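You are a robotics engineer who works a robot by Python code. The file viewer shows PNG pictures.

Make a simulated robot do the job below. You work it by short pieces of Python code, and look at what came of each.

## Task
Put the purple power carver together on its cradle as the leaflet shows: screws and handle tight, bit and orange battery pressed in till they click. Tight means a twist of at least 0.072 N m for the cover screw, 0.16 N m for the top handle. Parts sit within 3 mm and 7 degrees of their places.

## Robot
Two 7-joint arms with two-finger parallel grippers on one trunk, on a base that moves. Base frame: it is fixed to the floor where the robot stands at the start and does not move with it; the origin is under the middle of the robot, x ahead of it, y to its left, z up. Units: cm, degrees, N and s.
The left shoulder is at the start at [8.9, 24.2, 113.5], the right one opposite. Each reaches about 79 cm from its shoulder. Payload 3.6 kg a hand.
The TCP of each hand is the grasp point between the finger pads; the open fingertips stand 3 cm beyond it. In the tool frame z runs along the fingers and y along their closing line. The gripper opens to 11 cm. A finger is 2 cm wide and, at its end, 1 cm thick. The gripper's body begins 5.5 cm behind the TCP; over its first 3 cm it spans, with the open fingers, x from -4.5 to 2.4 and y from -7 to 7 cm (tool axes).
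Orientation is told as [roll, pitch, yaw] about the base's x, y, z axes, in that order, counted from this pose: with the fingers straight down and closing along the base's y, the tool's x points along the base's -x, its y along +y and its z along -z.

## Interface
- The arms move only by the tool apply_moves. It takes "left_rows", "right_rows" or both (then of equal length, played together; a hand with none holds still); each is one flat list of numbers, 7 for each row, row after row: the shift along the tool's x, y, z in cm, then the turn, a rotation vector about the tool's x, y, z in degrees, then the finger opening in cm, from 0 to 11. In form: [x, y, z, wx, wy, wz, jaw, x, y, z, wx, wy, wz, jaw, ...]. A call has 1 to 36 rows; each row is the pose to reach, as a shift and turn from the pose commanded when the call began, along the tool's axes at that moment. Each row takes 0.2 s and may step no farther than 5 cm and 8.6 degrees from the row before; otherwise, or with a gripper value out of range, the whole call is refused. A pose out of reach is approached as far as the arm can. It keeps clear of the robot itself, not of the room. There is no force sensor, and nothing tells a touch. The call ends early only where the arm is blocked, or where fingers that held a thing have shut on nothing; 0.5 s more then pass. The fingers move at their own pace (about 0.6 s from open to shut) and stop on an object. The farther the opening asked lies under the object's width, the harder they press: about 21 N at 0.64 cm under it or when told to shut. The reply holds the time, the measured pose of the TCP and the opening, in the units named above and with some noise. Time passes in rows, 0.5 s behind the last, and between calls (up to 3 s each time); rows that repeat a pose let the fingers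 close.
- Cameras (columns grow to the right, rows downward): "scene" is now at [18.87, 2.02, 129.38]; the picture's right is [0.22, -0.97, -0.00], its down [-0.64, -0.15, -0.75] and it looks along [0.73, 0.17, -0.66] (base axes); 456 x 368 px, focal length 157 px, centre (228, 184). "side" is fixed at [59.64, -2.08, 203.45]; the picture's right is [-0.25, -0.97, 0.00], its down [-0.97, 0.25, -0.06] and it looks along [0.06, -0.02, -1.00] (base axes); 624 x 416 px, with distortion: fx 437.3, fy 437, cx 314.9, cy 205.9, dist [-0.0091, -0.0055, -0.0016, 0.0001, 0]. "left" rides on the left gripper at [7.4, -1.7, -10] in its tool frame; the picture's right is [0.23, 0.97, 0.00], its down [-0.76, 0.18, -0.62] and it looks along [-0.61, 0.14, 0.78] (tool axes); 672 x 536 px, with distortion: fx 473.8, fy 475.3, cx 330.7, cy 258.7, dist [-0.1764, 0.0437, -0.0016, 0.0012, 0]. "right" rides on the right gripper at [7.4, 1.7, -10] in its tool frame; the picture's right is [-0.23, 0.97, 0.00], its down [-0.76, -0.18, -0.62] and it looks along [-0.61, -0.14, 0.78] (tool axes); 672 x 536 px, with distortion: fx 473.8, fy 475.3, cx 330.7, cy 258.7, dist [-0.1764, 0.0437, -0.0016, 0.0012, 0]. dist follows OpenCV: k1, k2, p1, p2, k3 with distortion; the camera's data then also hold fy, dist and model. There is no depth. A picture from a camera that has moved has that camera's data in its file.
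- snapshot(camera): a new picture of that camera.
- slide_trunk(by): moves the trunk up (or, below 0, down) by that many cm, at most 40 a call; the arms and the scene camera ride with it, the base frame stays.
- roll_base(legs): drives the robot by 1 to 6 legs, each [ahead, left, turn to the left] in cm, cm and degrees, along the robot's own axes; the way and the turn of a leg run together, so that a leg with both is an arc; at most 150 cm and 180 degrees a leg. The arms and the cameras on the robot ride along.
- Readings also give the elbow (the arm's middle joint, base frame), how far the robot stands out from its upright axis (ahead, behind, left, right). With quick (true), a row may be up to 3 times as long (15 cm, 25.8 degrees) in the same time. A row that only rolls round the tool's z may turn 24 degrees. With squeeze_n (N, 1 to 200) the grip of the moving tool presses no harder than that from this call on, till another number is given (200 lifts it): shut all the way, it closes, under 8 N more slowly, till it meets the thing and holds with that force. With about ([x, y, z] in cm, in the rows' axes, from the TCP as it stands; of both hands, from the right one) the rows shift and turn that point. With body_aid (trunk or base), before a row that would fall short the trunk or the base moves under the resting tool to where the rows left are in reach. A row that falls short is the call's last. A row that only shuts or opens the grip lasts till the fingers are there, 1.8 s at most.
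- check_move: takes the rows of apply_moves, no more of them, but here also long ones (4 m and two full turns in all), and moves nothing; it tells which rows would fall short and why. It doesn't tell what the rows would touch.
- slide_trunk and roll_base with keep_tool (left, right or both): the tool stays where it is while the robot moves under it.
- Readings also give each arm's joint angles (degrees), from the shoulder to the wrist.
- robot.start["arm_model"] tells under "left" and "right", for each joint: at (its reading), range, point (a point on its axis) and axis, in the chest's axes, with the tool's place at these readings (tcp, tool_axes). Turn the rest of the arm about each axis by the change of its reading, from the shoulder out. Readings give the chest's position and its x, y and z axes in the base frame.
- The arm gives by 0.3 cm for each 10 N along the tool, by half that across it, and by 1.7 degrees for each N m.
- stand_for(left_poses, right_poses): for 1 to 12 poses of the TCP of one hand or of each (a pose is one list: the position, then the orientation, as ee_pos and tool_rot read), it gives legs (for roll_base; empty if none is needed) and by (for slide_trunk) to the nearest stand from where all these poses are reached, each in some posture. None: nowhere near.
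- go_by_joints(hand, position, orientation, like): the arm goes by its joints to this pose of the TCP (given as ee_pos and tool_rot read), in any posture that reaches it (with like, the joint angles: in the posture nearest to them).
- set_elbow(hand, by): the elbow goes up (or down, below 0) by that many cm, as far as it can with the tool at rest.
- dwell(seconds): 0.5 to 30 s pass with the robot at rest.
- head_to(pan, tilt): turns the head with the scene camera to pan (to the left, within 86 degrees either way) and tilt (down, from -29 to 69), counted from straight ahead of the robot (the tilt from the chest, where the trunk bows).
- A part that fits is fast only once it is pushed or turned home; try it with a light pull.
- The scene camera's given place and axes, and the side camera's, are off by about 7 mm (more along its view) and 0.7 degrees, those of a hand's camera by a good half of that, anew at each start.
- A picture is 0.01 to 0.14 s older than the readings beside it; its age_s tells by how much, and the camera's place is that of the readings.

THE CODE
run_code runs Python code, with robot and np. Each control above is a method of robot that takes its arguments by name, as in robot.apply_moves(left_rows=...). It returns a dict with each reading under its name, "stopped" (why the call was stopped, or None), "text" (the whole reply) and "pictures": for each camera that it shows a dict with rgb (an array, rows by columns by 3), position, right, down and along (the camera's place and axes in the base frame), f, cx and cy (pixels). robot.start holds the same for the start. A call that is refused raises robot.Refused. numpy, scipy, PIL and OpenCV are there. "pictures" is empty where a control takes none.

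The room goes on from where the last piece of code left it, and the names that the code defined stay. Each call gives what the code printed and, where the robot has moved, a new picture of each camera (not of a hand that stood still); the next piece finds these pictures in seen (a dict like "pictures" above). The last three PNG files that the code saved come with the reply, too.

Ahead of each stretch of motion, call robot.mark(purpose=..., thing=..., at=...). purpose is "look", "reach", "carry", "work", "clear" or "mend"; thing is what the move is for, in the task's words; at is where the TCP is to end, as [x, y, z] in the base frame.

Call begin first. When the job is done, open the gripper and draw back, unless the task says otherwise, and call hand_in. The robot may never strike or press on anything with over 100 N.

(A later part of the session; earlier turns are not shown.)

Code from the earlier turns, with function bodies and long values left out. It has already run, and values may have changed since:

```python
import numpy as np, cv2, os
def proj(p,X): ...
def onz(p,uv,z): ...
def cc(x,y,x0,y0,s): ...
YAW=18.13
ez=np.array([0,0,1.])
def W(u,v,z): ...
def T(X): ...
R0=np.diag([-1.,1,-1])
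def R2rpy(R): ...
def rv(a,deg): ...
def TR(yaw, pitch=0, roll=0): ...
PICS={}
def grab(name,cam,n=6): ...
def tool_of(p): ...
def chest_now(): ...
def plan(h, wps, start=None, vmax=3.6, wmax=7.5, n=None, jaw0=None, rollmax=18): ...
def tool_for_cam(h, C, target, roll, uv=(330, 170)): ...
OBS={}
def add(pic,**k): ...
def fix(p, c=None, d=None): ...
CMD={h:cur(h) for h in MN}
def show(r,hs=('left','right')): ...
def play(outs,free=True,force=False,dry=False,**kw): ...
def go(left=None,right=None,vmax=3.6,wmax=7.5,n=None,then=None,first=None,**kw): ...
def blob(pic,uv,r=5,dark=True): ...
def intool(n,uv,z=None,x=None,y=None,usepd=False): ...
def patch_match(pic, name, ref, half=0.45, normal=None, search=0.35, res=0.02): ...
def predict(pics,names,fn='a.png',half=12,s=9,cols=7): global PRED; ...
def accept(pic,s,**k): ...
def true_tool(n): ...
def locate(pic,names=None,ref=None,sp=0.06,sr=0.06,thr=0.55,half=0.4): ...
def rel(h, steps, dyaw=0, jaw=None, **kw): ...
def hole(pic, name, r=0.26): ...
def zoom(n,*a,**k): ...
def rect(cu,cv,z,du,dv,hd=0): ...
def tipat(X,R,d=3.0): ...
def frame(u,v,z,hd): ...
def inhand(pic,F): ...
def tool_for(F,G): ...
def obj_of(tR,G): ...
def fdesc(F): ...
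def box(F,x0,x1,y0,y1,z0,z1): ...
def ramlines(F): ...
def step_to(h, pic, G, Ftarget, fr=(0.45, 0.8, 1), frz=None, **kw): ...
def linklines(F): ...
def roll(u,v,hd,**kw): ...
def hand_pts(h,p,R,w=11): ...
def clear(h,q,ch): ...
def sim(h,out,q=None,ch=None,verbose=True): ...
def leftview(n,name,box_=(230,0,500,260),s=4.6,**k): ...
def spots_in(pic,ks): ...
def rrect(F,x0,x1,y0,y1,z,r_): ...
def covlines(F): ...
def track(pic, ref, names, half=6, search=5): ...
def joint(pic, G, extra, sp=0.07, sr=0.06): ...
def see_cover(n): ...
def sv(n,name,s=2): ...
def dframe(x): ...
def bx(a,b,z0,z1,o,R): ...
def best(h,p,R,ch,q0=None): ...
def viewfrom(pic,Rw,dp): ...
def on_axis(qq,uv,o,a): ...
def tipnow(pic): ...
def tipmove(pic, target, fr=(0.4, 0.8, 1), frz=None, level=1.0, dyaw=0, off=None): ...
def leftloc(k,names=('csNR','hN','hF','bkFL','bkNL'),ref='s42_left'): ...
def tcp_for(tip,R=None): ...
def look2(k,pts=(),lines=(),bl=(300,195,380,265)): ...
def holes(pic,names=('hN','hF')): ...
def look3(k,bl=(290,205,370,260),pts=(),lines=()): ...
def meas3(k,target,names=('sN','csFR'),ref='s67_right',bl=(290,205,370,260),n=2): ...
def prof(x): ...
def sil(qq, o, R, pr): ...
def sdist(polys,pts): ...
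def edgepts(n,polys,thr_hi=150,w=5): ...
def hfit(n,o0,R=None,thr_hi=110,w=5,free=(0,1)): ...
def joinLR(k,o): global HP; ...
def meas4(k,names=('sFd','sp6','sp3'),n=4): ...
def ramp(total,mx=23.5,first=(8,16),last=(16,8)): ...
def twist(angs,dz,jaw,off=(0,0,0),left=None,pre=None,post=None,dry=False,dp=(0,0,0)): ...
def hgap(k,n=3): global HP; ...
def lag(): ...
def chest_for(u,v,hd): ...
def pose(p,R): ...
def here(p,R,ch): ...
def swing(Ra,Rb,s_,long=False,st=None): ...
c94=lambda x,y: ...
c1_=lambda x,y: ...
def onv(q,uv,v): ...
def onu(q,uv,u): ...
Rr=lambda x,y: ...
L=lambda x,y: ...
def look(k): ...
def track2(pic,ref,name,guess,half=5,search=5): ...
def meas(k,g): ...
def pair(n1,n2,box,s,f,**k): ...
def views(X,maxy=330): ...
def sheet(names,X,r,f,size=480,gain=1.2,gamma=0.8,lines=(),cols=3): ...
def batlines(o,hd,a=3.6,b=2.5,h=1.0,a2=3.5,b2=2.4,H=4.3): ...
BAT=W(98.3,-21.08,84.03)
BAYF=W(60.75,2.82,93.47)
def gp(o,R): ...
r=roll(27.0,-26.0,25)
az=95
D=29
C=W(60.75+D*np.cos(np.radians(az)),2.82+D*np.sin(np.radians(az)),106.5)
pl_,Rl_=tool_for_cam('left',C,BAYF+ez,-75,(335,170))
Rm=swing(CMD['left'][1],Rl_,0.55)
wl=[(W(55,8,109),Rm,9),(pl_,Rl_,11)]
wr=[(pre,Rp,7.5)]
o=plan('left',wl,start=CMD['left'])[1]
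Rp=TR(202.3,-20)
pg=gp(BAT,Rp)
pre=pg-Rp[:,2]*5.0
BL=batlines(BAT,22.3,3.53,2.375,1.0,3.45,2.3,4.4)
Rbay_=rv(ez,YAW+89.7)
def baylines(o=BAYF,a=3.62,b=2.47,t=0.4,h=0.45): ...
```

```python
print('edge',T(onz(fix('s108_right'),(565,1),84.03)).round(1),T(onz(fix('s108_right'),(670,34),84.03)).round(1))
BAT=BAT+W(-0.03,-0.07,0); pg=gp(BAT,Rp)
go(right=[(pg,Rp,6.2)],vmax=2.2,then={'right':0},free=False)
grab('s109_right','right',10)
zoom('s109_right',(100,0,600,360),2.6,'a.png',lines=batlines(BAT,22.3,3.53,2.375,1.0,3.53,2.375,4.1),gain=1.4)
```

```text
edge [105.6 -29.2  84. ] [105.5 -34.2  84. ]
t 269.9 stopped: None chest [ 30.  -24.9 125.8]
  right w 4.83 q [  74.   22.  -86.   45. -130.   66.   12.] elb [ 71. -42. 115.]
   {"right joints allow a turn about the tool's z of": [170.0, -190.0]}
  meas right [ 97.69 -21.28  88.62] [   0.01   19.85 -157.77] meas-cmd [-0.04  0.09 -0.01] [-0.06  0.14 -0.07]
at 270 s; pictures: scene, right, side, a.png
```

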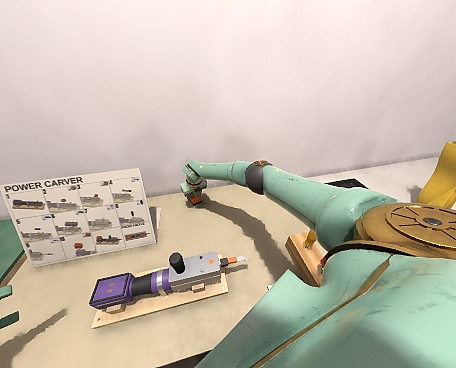

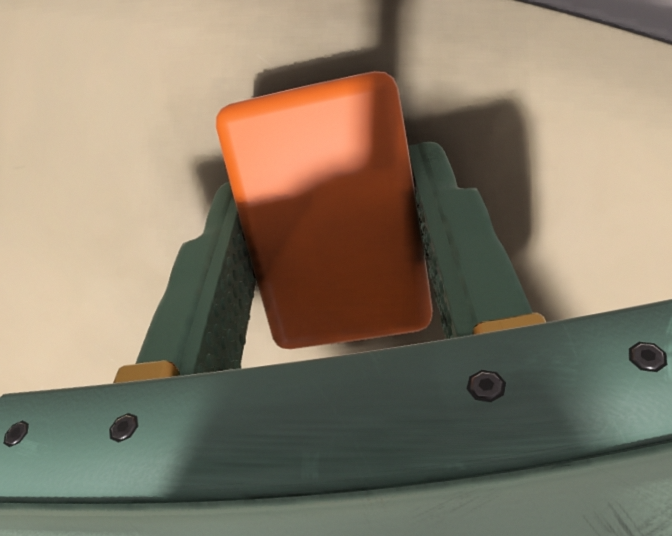

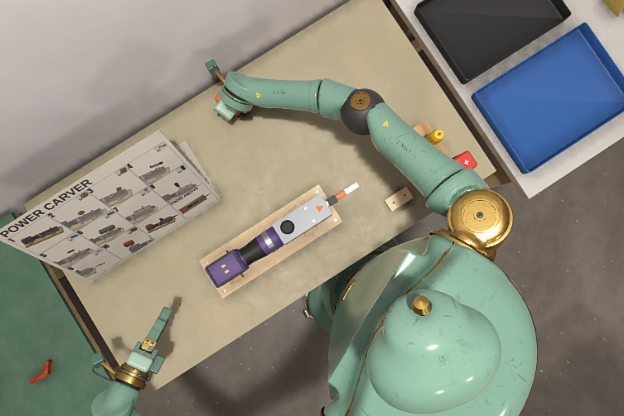

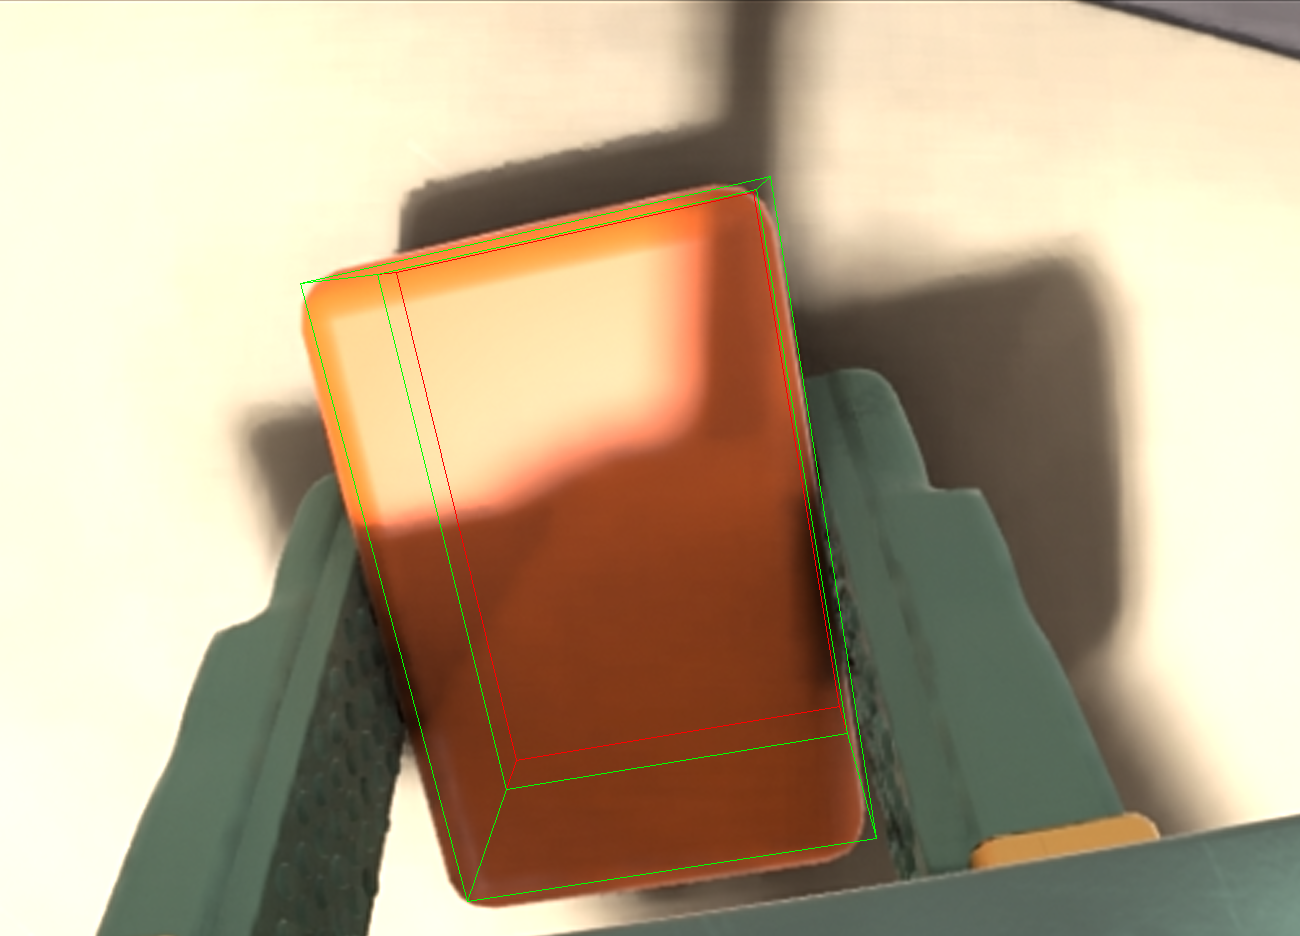

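```python
Rb=TR(269.7,-20); pb=gp(BAYF,Rb); print(T(pb))
wr=[(W(96.0,-21.2,93.0),TR(204,-20),0),(W(88,-18.5,100.5),TR(218,-20),0),(W(75,-10,104),TR(245,-20),0),(W(62.5,1.0,102.0),TR(268,-20),0),(pb+1.3*ez,Rb,0)]
go(right=wr,vmax=2.5,dry=True)
o=plan('right',wr,start=CMD['right'],vmax=2.5)[1]
def leaf_clear(P):
    # distance to the leaflet sheet
    s=np.linspace(0,1,20); G=np.array([[78+19*a,v,85+24*a] for a in s for v in np.linspace(-4.5,20,20)]); return np.linalg.norm(P[:,None]-G[None],axis=2).min()
mn=[99,99]
for p,R,j in o:
    Rbt=R@Rp.T@rv(ez,YAW+22.3); ob=p+R@Rp.T@(BAT-pg); P_=np.vstack([hand_pts('right',p,R,4.8),T(np.vstack(bx(3.6,2.4,0,4.4,ob,Rbt)))])
    mn[0]=min(mn[0],leaf_clear(P_)); mn[1]=min(mn[1],np.linalg.norm(P_[:,None]-np.array([[60.7,-16,z] for z in range(94,102)])[None],axis=2).min()-1.7)
print(mn)
assert min(mn)>4
robot.mark(purpose='carry',thing='orange battery',at=list(map(float,pb)))
go(right=wr,vmax=2.5,free=False)
grab('s110_right','right',10); grab('s110_left','left',12)
zoom('s110_right',(100,0,600,360),2.4,'a.png',lines=baylines(),gain=1.4)
zoom('s110_left',(280,80,430,240),7,None,gain=1.8,gamma=0.7).rotate(90,expand=True).save('b.png')
```

```text
[60.747  2.239 98.067]
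23 rows; every row is in reach
  sim right [  85.    3.  -94.   90. -131.   80.    3.] err 0.01 elbow [ 69. -32. 120.] min elbow z 115 clear {'red': 11.4, 'yellow': 12.8}
[np.float64(7.4601330509226695), np.float64(6.9305384714065115)]
t 274.9 stopped: None chest [ 30.  -24.9 125.8]
  right w 4.83 q [  86.    2.  -94.   90. -131.   80.    2.] elb [ 69. -32. 120.]
   {"right joints allow a turn about the tool's z of": [190.0, -190.0]}
  meas right [60.69  2.37 99.31] [ -0.05  19.74 -90.28] meas-cmd [-0.06  0.13 -0.05] [-0.26  0.05  0.03]
at 275 s; pictures: scene, right, side, a.png, b.png
```

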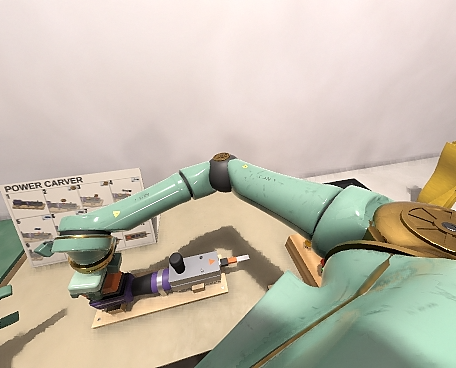

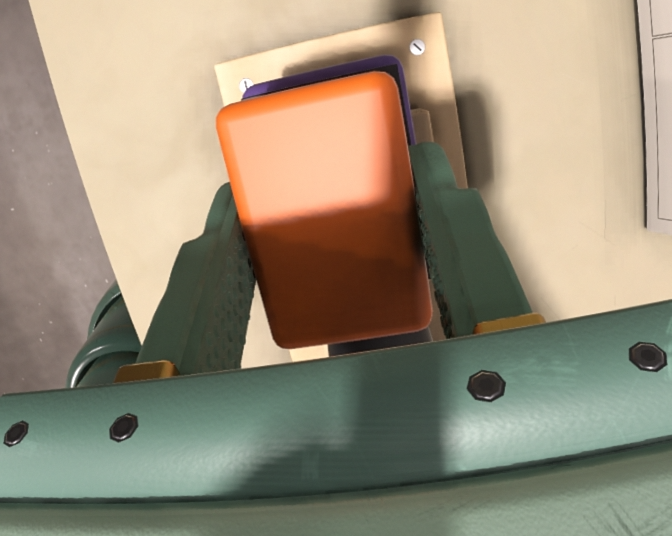

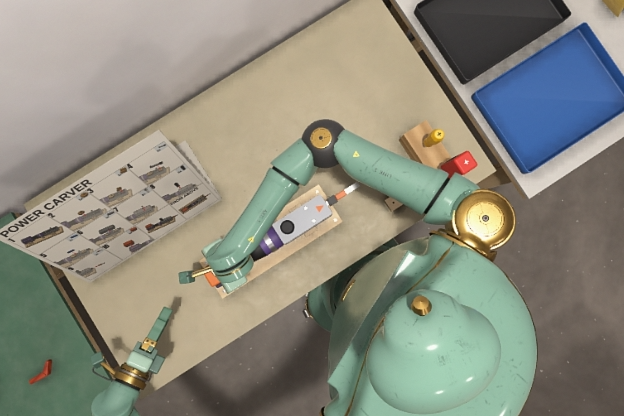

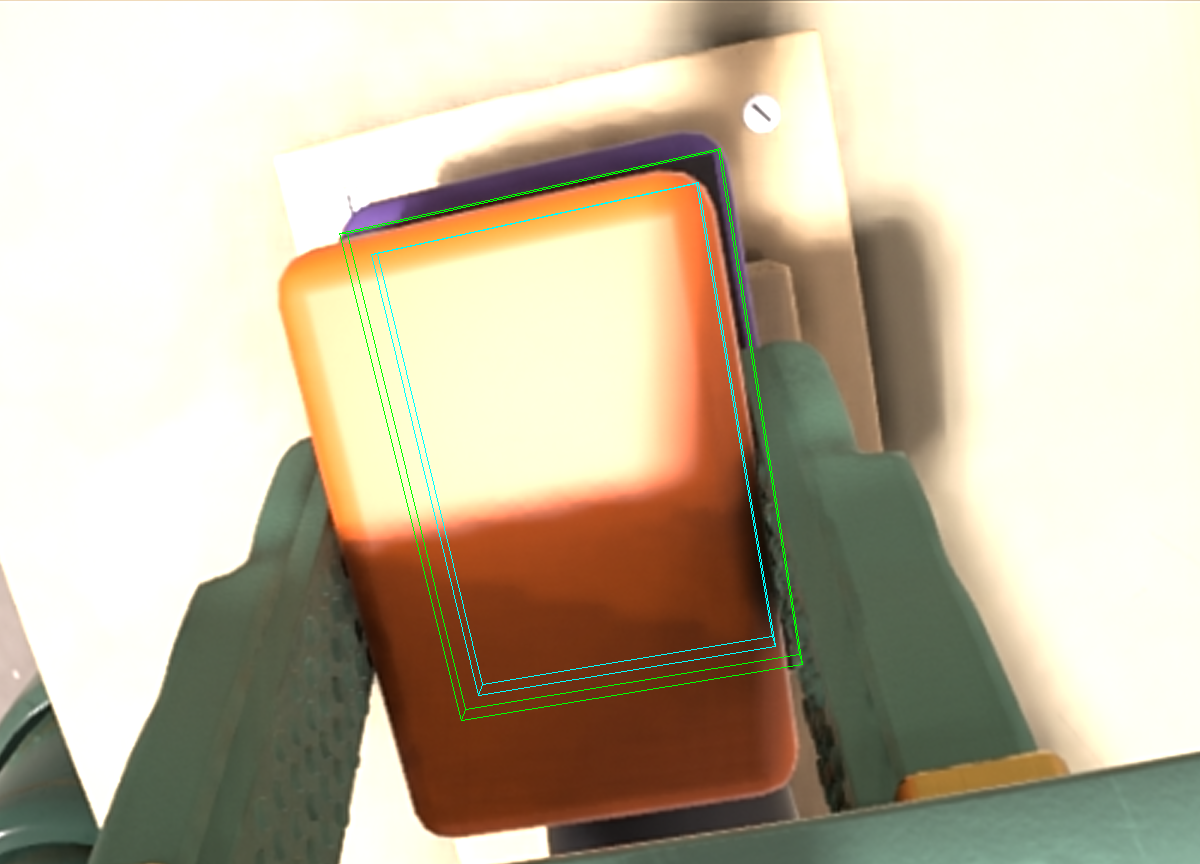

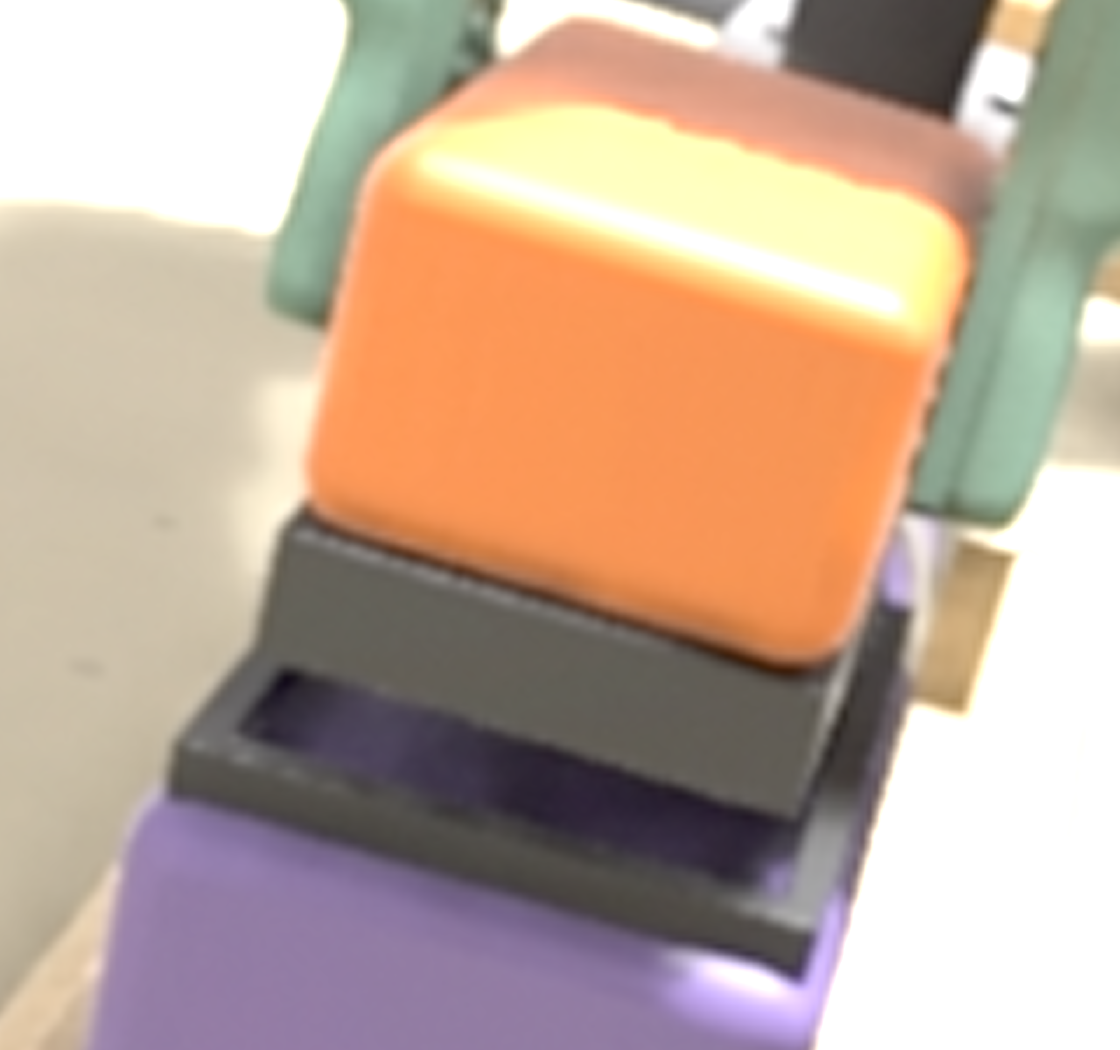

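```python
n='s110_left'; q=fix(n); Lr=lambda X,Y:cc(1050-Y,X,280,80,7)
for nm,a in [('in F',(232,737)),('in N',(792,897)),('out F',(176,745)),('out N',(815,935))]: print(nm,T(onz(q,Lr(*a),93.92)).round(2))
for nm,a in [('bot F',(258,648)),('bot N',(800,822)),('top F',(290,525)),('top N',(832,685))]: print(nm,T(onv(q,Lr(*a),6.45)).round(2))
t9,R9=tool_of(PICS['s109_right']); t0,R0_=tool_of(PICS['s110_right'])
def batpose(t,R): return t+R@R9.T@(BAT-t9),R@R9.T@rv(ez,YAW+22.3)
ob,Rbt=batpose(t0,R0_); print(T(ob),R2rpy(rv(ez,-YAW)@Rbt@R0))
def batl(ob,Rbt): return [(l,0) for l in bx(3.55,2.4,0,1.1,ob,Rbt)]+[(l,3) for l in bx(3.55,2.4,1.1,4.1,ob,Rbt)]
zoom(n,(280,80,430,240),7,None,gain=1.8,gamma=0.7,lines=baylines()+batl(ob,Rbt)).rotate(90,expand=True).save('b.png')
zoom('s110_right',(220,30,440,160),6,'a.png',lines=baylines()+batl(ob,Rbt),gain=1.2,gamma=0.7)
```

```text
in F [63.23  6.32 93.92]
in N [58.25  6.21 93.92]
out F [63.59  6.78 93.92]
out N [57.96  6.79 93.92]
bot F [63.15  6.45 94.85]
bot N [58.36  6.45 94.74]
top F [63.11  6.45 96.01]
top N [58.43  6.45 96.03]
[60.789  2.948 94.727] [ 0.051  0.102 89.805]
at 275 s; pictures: b.png, a.png
```

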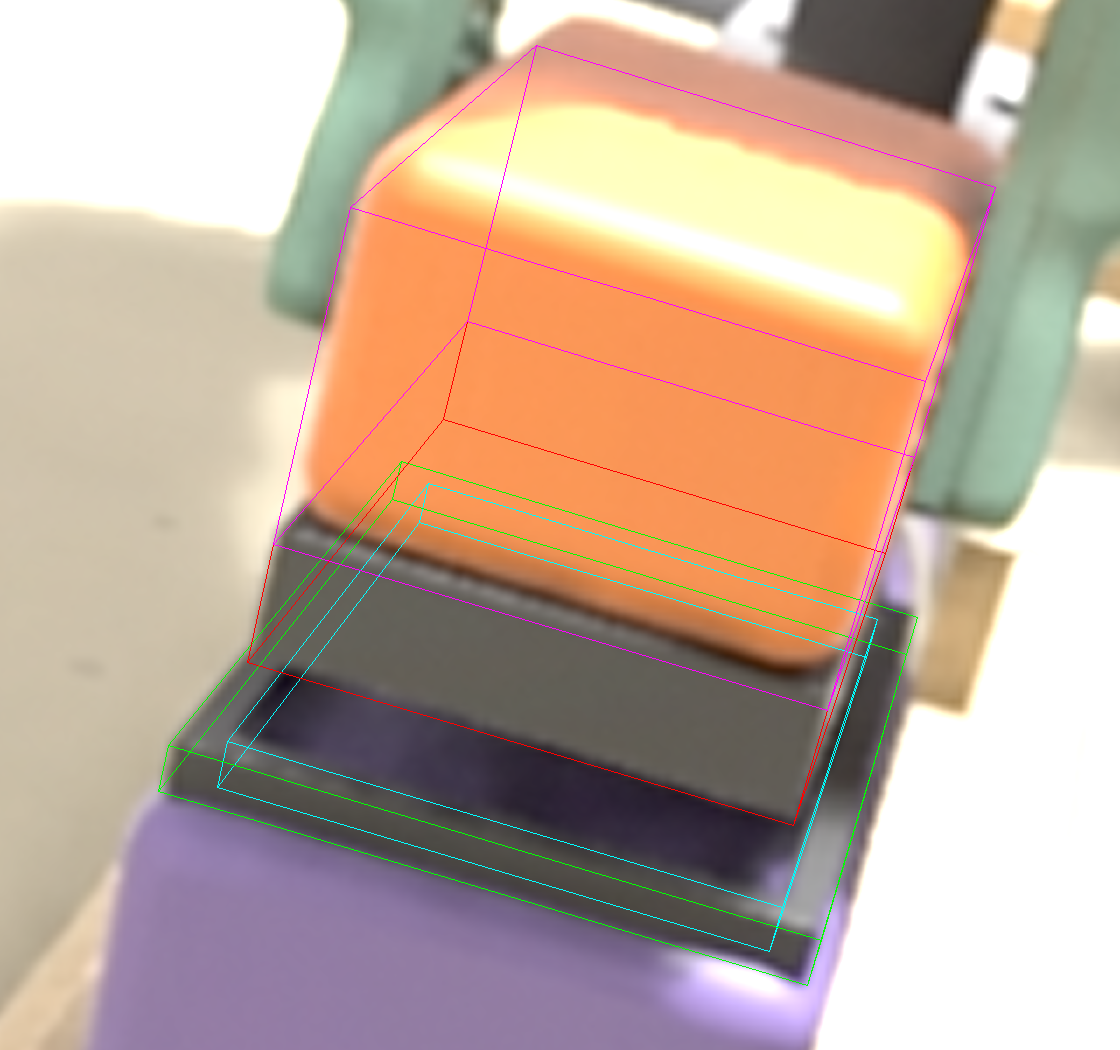

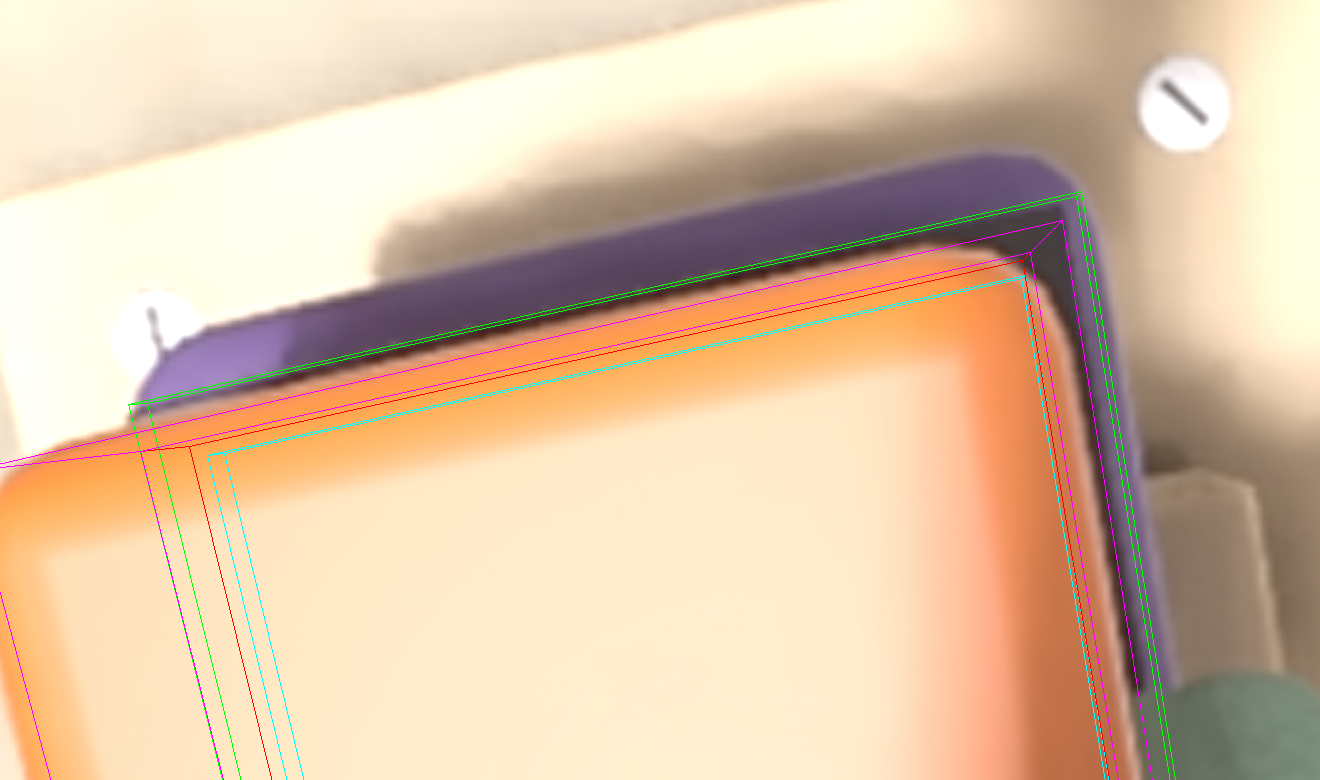

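```python
rel('right',[(-0.02,-0.09,-0.33),(-0.03,-0.16,-0.66)])
def blook(k):
    grab('s%d_right'%k,'right',10); grab('s%d_left'%k,'left',12)
    t0,R0_=tool_of(PICS['s%d_right'%k]); ob,Rbt=batpose(t0,R0_); print('battery by hand',T(ob).round(2),R2rpy(rv(ez,-YAW)@Rbt@R0).round(2))
    zoom('s%d_left'%k,(290,90,390,220),10,None,gain=1.8,gamma=0.7).rotate(90,expand=True).save('b.png')
    zoom('s%d_right'%k,(220,30,440,160),6,'a.png',lines=baylines(t=0.36)+batl(ob,Rbt),gain=1.2,gamma=0.7)
blook(111)
```

```text
t 275.7 stopped: None chest [ 30.  -24.9 125.8]
  right w 4.83 q [  85.    3.  -95.   90. -131.   79.    3.] elb [ 69. -32. 120.]
   {"right joints allow a turn about the tool's z of": [190.0, -190.0]}
  meas right [60.87  2.23 98.53] [  0.08  19.69 -90.29] meas-cmd [ 0.15  0.16 -0.17] [-0.31 -0.07 -0.01]
battery by hand [60.98  2.81 93.95] [-0.07  0.16 89.76]
at 276 s; pictures: scene, right, side, b.png, a.png
```

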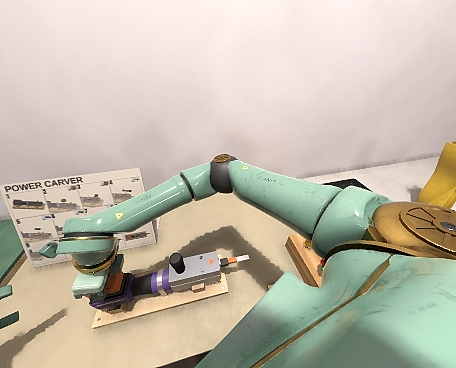

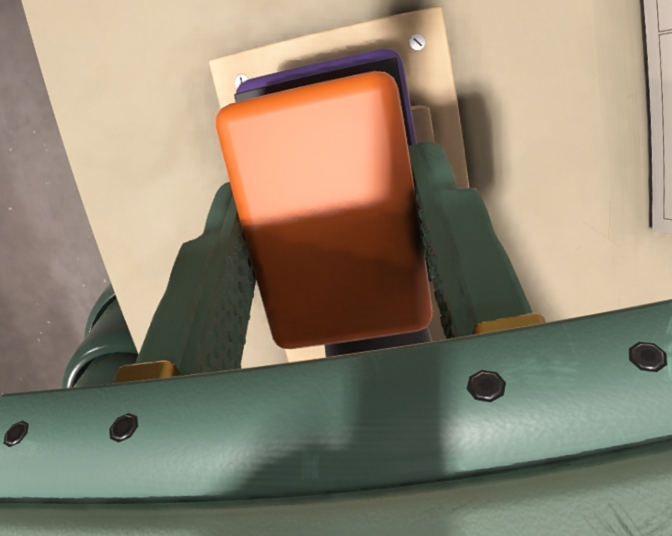

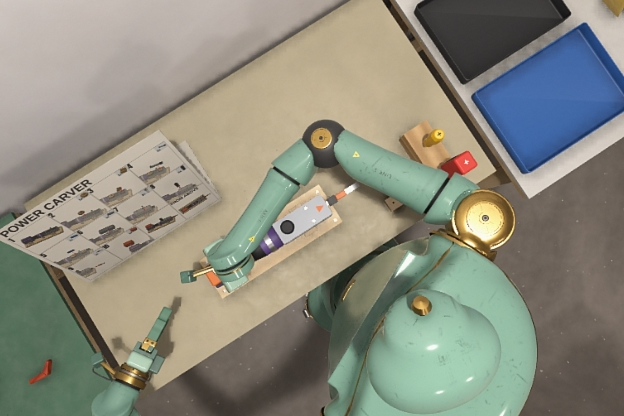

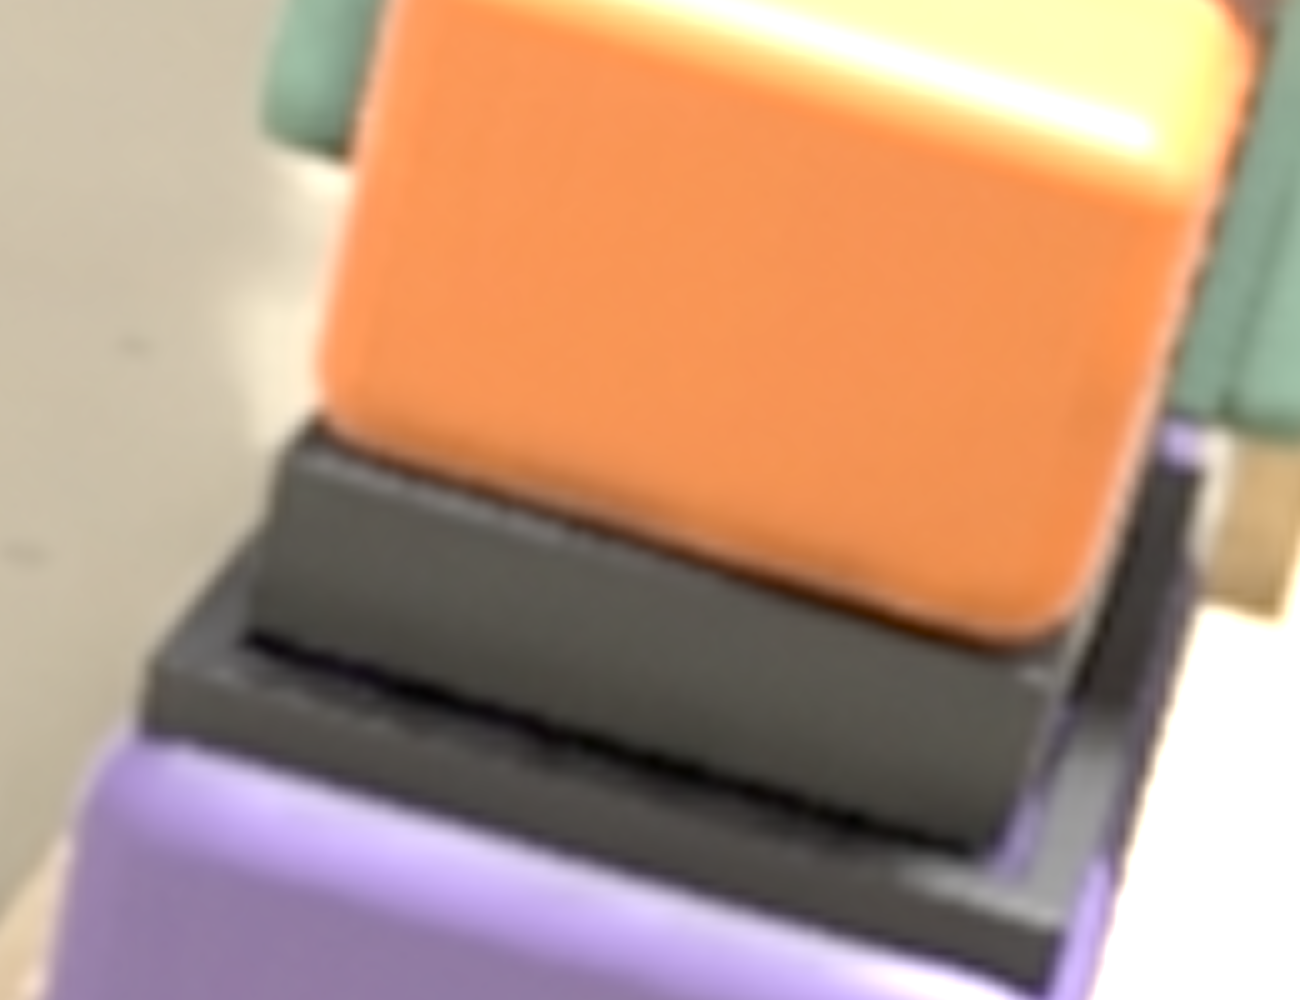

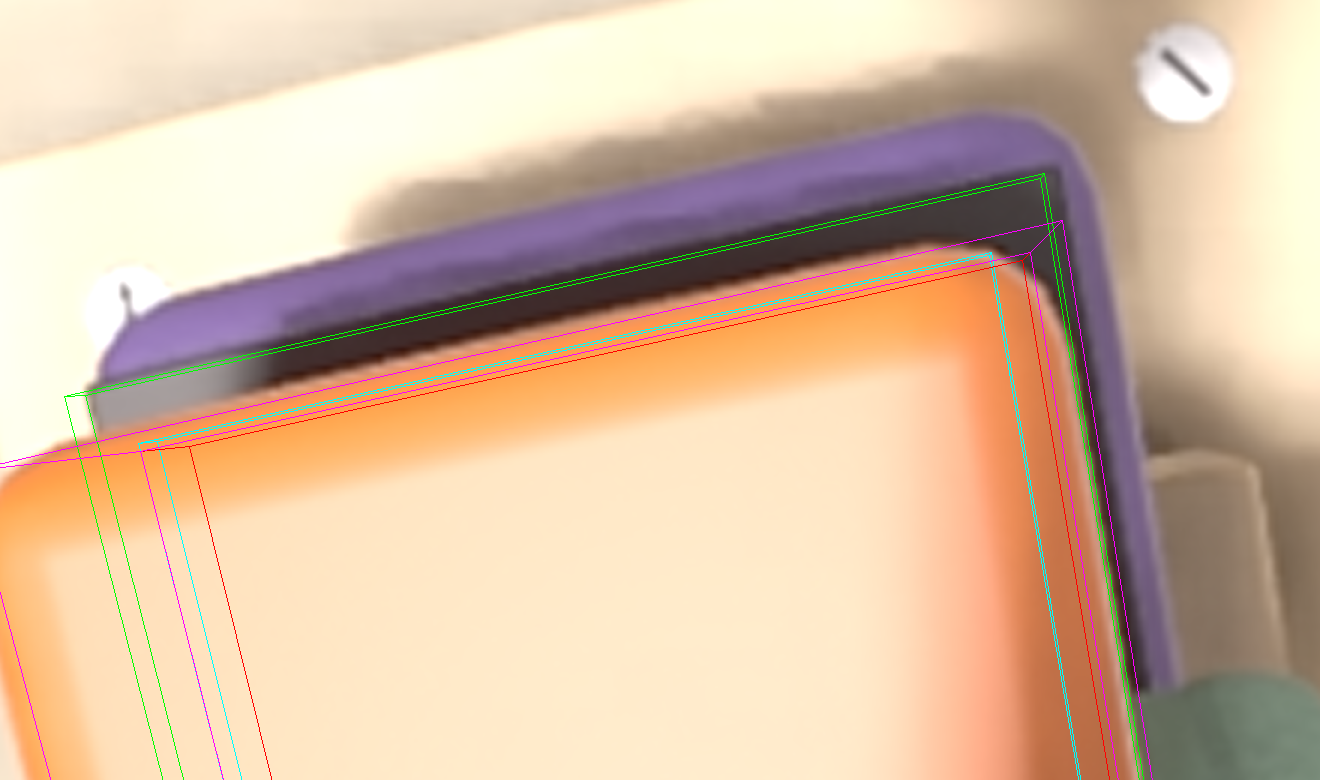

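```python
robot.mark(purpose='work',thing='orange battery',at=list(map(float,pb)))
rel('right',[(-0.08,0,-0.1),(-0.09,0,-0.3),(-0.09,0,-0.55),(-0.09,0,-0.75)])
blook(112)
add('s111_left',bF=cc(1000-440,310,290,90,10),bN=cc(1000-635,1040,290,90,10),rF=cc(1000-700,145,290,90,10),rN=cc(1000-935,1062,290,90,10),csNL=(177,188),csFL=(215,54))
def bmeas(k):
    n='s%d_left'%k; names=['bF','bN','rF','rN','csNL','csFL']; track(n,'s111_left',names,half=4,search=12)
    print({m:(OBS[(n,m)]-OBS[('s111_left',m)]).round(2).tolist() for m in names if (n,m) in OBS})
    n='s%d_right'%k; track(n,'s111_right',['o1','o2','o3'],half=8,search=10); print({m:(OBS[(n,m)]-OBS[('s111_right',m)]).round(2).tolist() for m in ['o1','o2','o3'] if (n,m) in OBS})
add('s111_right',o1=(220,111),o2=(279,345),o3=(428,325))
bmeas(112); print('px per cm down',proj(fix('s112_left'),W(60.75,6.4,94))-proj(fix('s112_left'),W(60.75,6.4,95)))
```

```text
t 276.8 stopped: None chest [ 30.  -24.8 125.7]
  right w 4.83 q [  84.    3.  -95.   90. -132.   78.    3.] elb [ 69. -32. 119.]
   {"right joints allow a turn about the tool's z of": [190.0, -190.0]}
  meas right [60.68  2.26 97.99] [  0.23  19.86 -90.11] meas-cmd [0.06 0.18 0.03] [-0.14 -0.21  0.11]
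battery by hand [60.8   2.84 93.4 ] [-0.21 -0.02 89.89]
{'bF': [-7.12, -1.88], 'bN': [-8.12, -0.62], 'rF': [0.5, 0.88], 'rN': [0.5, 0.88], 'csNL': [0.38, 0.75], 'csFL': [0.62, 0.75]}
{'o1': [-0.38, 0.25], 'o2': [0.0, 0.0], 'o3': [0.12, -0.12]}
px per cm down [-14.796  -3.822]
at 277 s; pictures: scene, right, side, b.png, a.png
```

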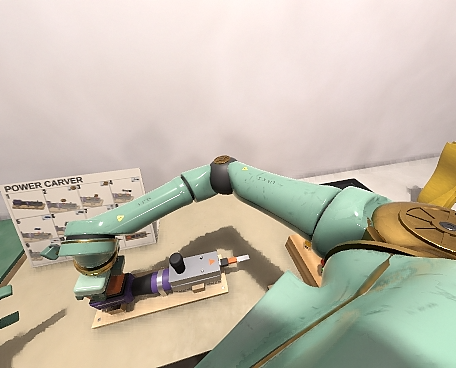

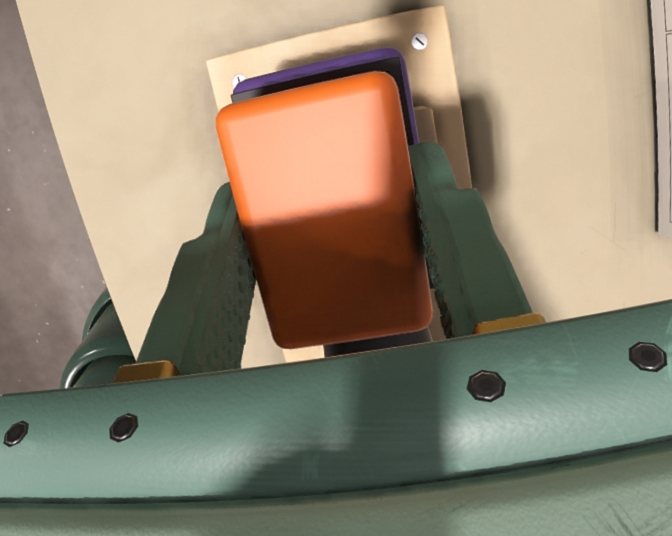

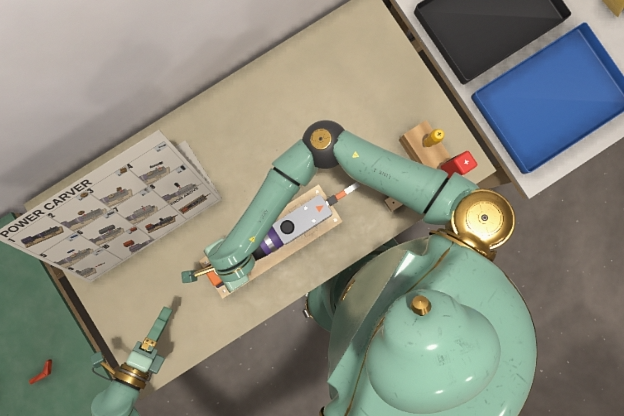

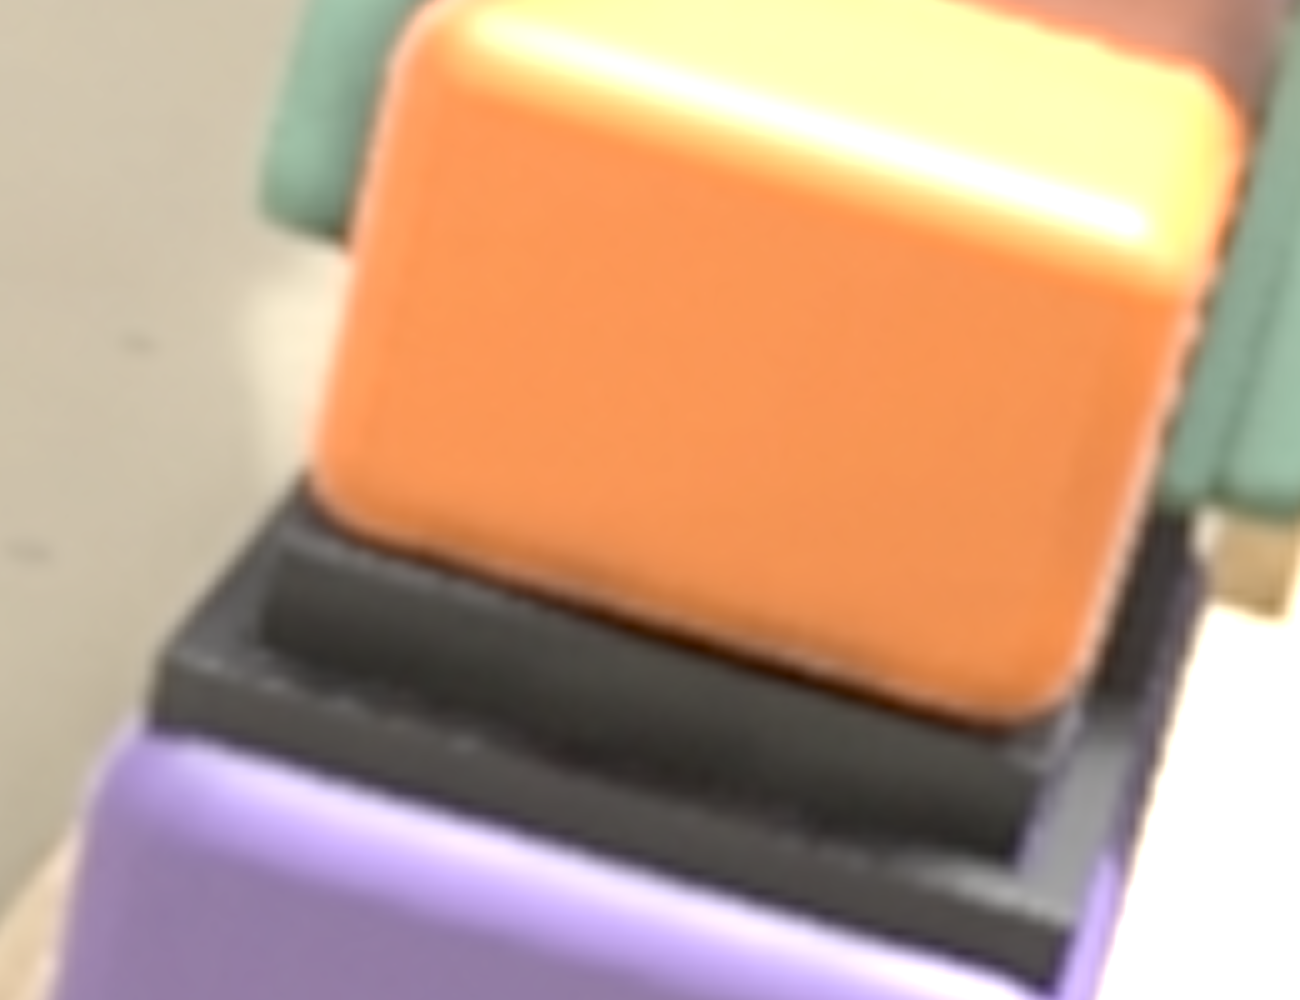

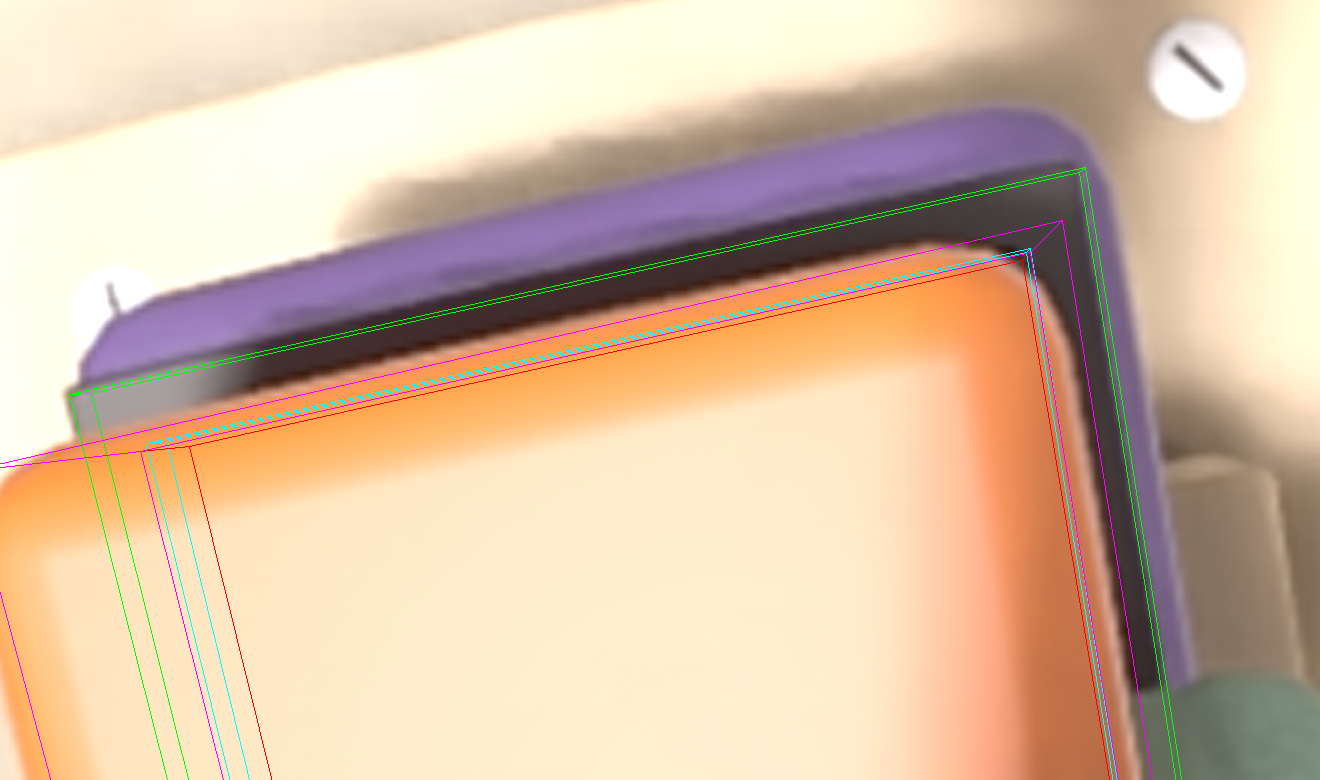

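```python
rel('right',[(0,0,-0.25),(0,0,-0.5),(0,0,-0.7),(0,0,-0.85)])
blook(113); bmeas(113)
```

```text
t 277.9 stopped: None chest [ 29.9 -24.9 125.7]
  right w 4.83 q [  84.    3.  -95.   89. -132.   78.    3.] elb [ 69. -32. 119.]
   {"right joints allow a turn about the tool's z of": [190.0, -190.0]}
  meas right [60.77  2.17 98.07] [  0.16  20.02 -90.25] meas-cmd [0.14 0.09 0.96] [ 0.02 -0.15 -0.  ]
battery by hand [60.89  2.77 93.49] [-0.14 -0.17 89.77]
{'bF': [-8.12, -3.88], 'bN': [-8.62, -2.38], 'rF': [-0.25, -1.12], 'rN': [-0.12, -0.75], 'csNL': [-0.25, -0.62], 'csFL': [-0.12, -1.12]}
{'o1': [-0.75, 0.62], 'o2': [0.0, 0.25], 'o3': [0.38, 0.0]}
at 278 s; pictures: scene, side, b.png, a.png
```

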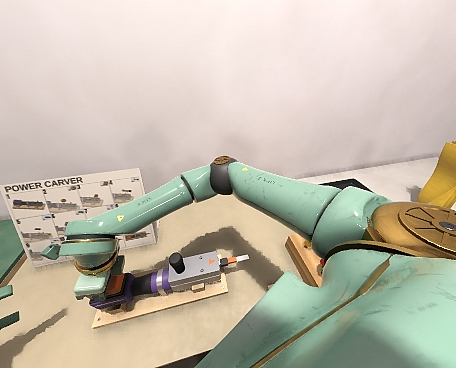

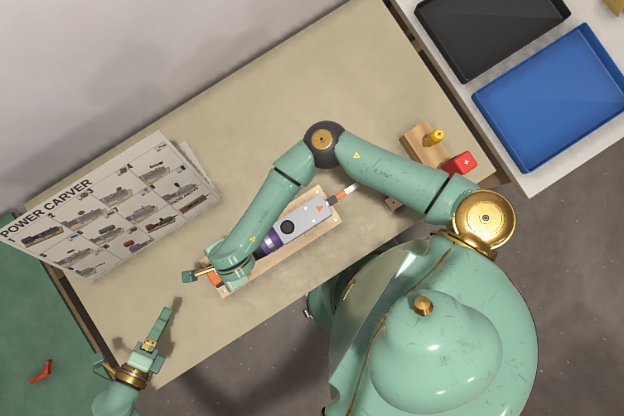

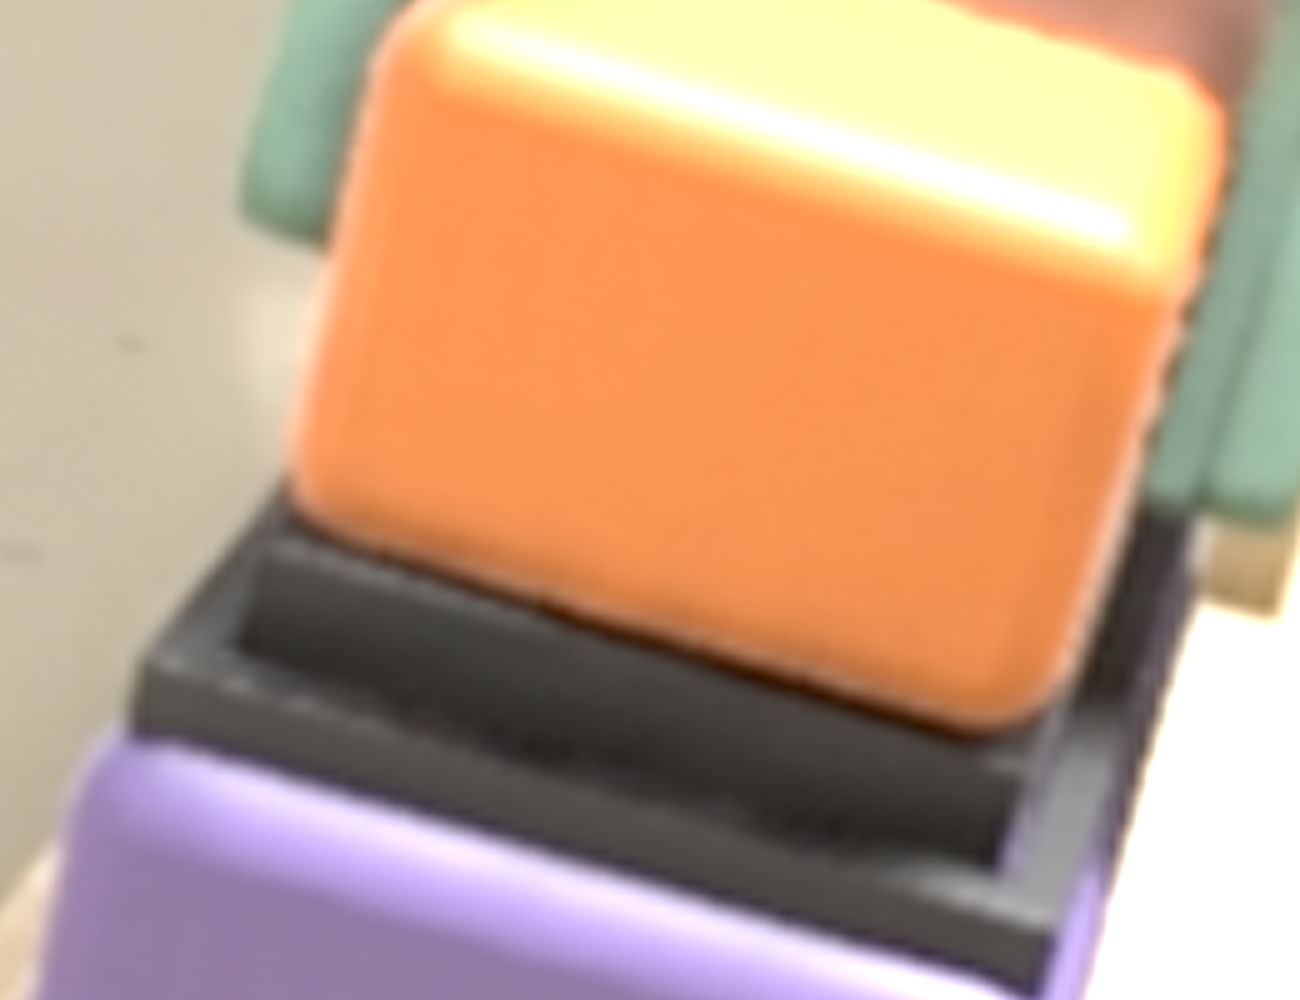

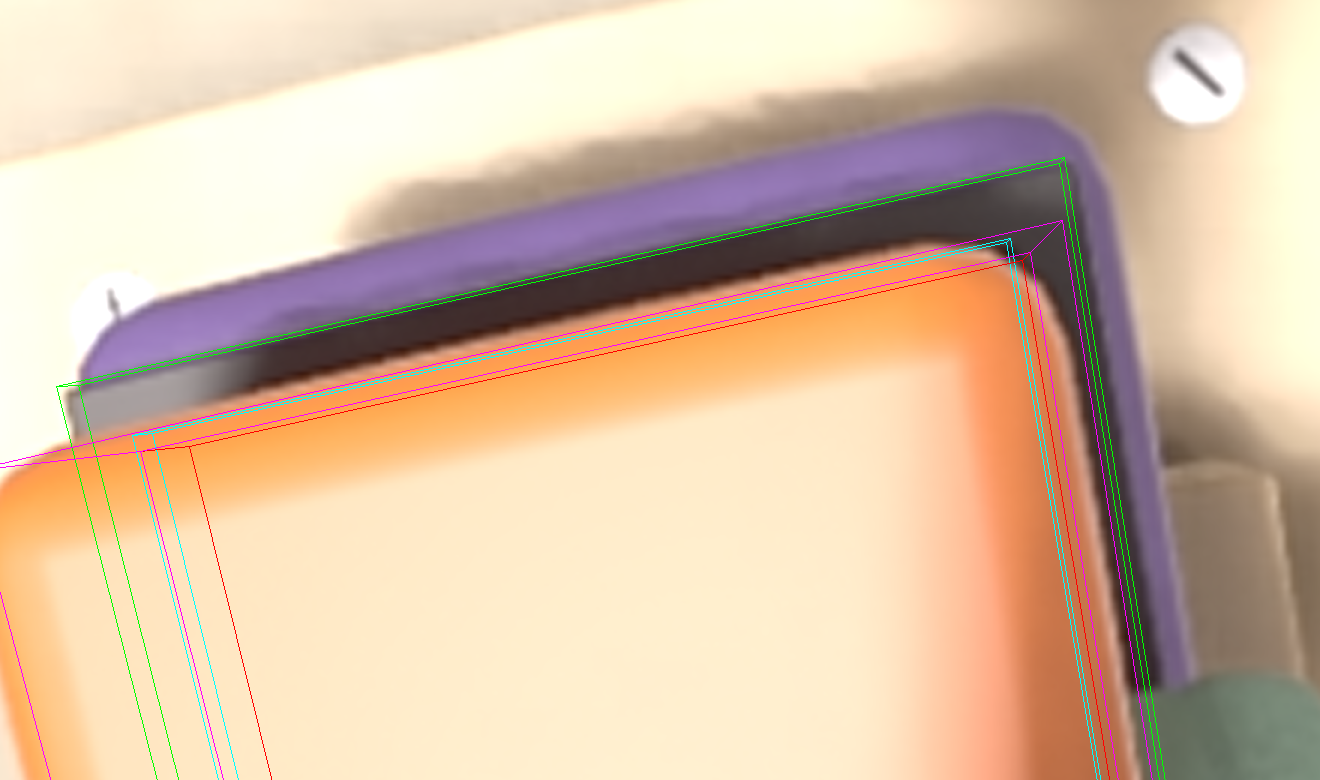

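```python
robot.mark(purpose='work',thing='orange battery',at=list(map(float,CMD['right'][0]+1.35*ez)))
rel('right',[(0,0,0.35),(0,0,0.75),(0,0,1.1),(0,0,1.35)])
blook(114); bmeas(114)
```

```text
t 279.1 stopped: None chest [ 30.1 -24.8 125.7]
  right w 4.83 q [  84.    3.  -95.   90. -132.   78.    3.] elb [ 69. -32. 119.]
   {"right joints allow a turn about the tool's z of": [190.0, -190.0]}
  meas right [60.72  2.27 98.06] [ -0.02  19.88 -90.36] meas-cmd [ 0.09  0.19 -0.4 ] [-0.12  0.02 -0.06]
battery by hand [60.82  2.85 93.47] [ 0.02 -0.04 89.72]
{'bF': [-7.88, -1.62], 'bN': [-8.5, -0.38], 'rF': [0.12, 1.12], 'rN': [0.25, 1.12], 'csNL': [0.25, 1.0], 'csFL': [0.38, 1.0]}
{'o1': [-0.88, 0.75], 'o2': [0.12, 0.25], 'o3': [0.5, -0.25]}
at 279 s; pictures: scene, side, b.png, a.png
```

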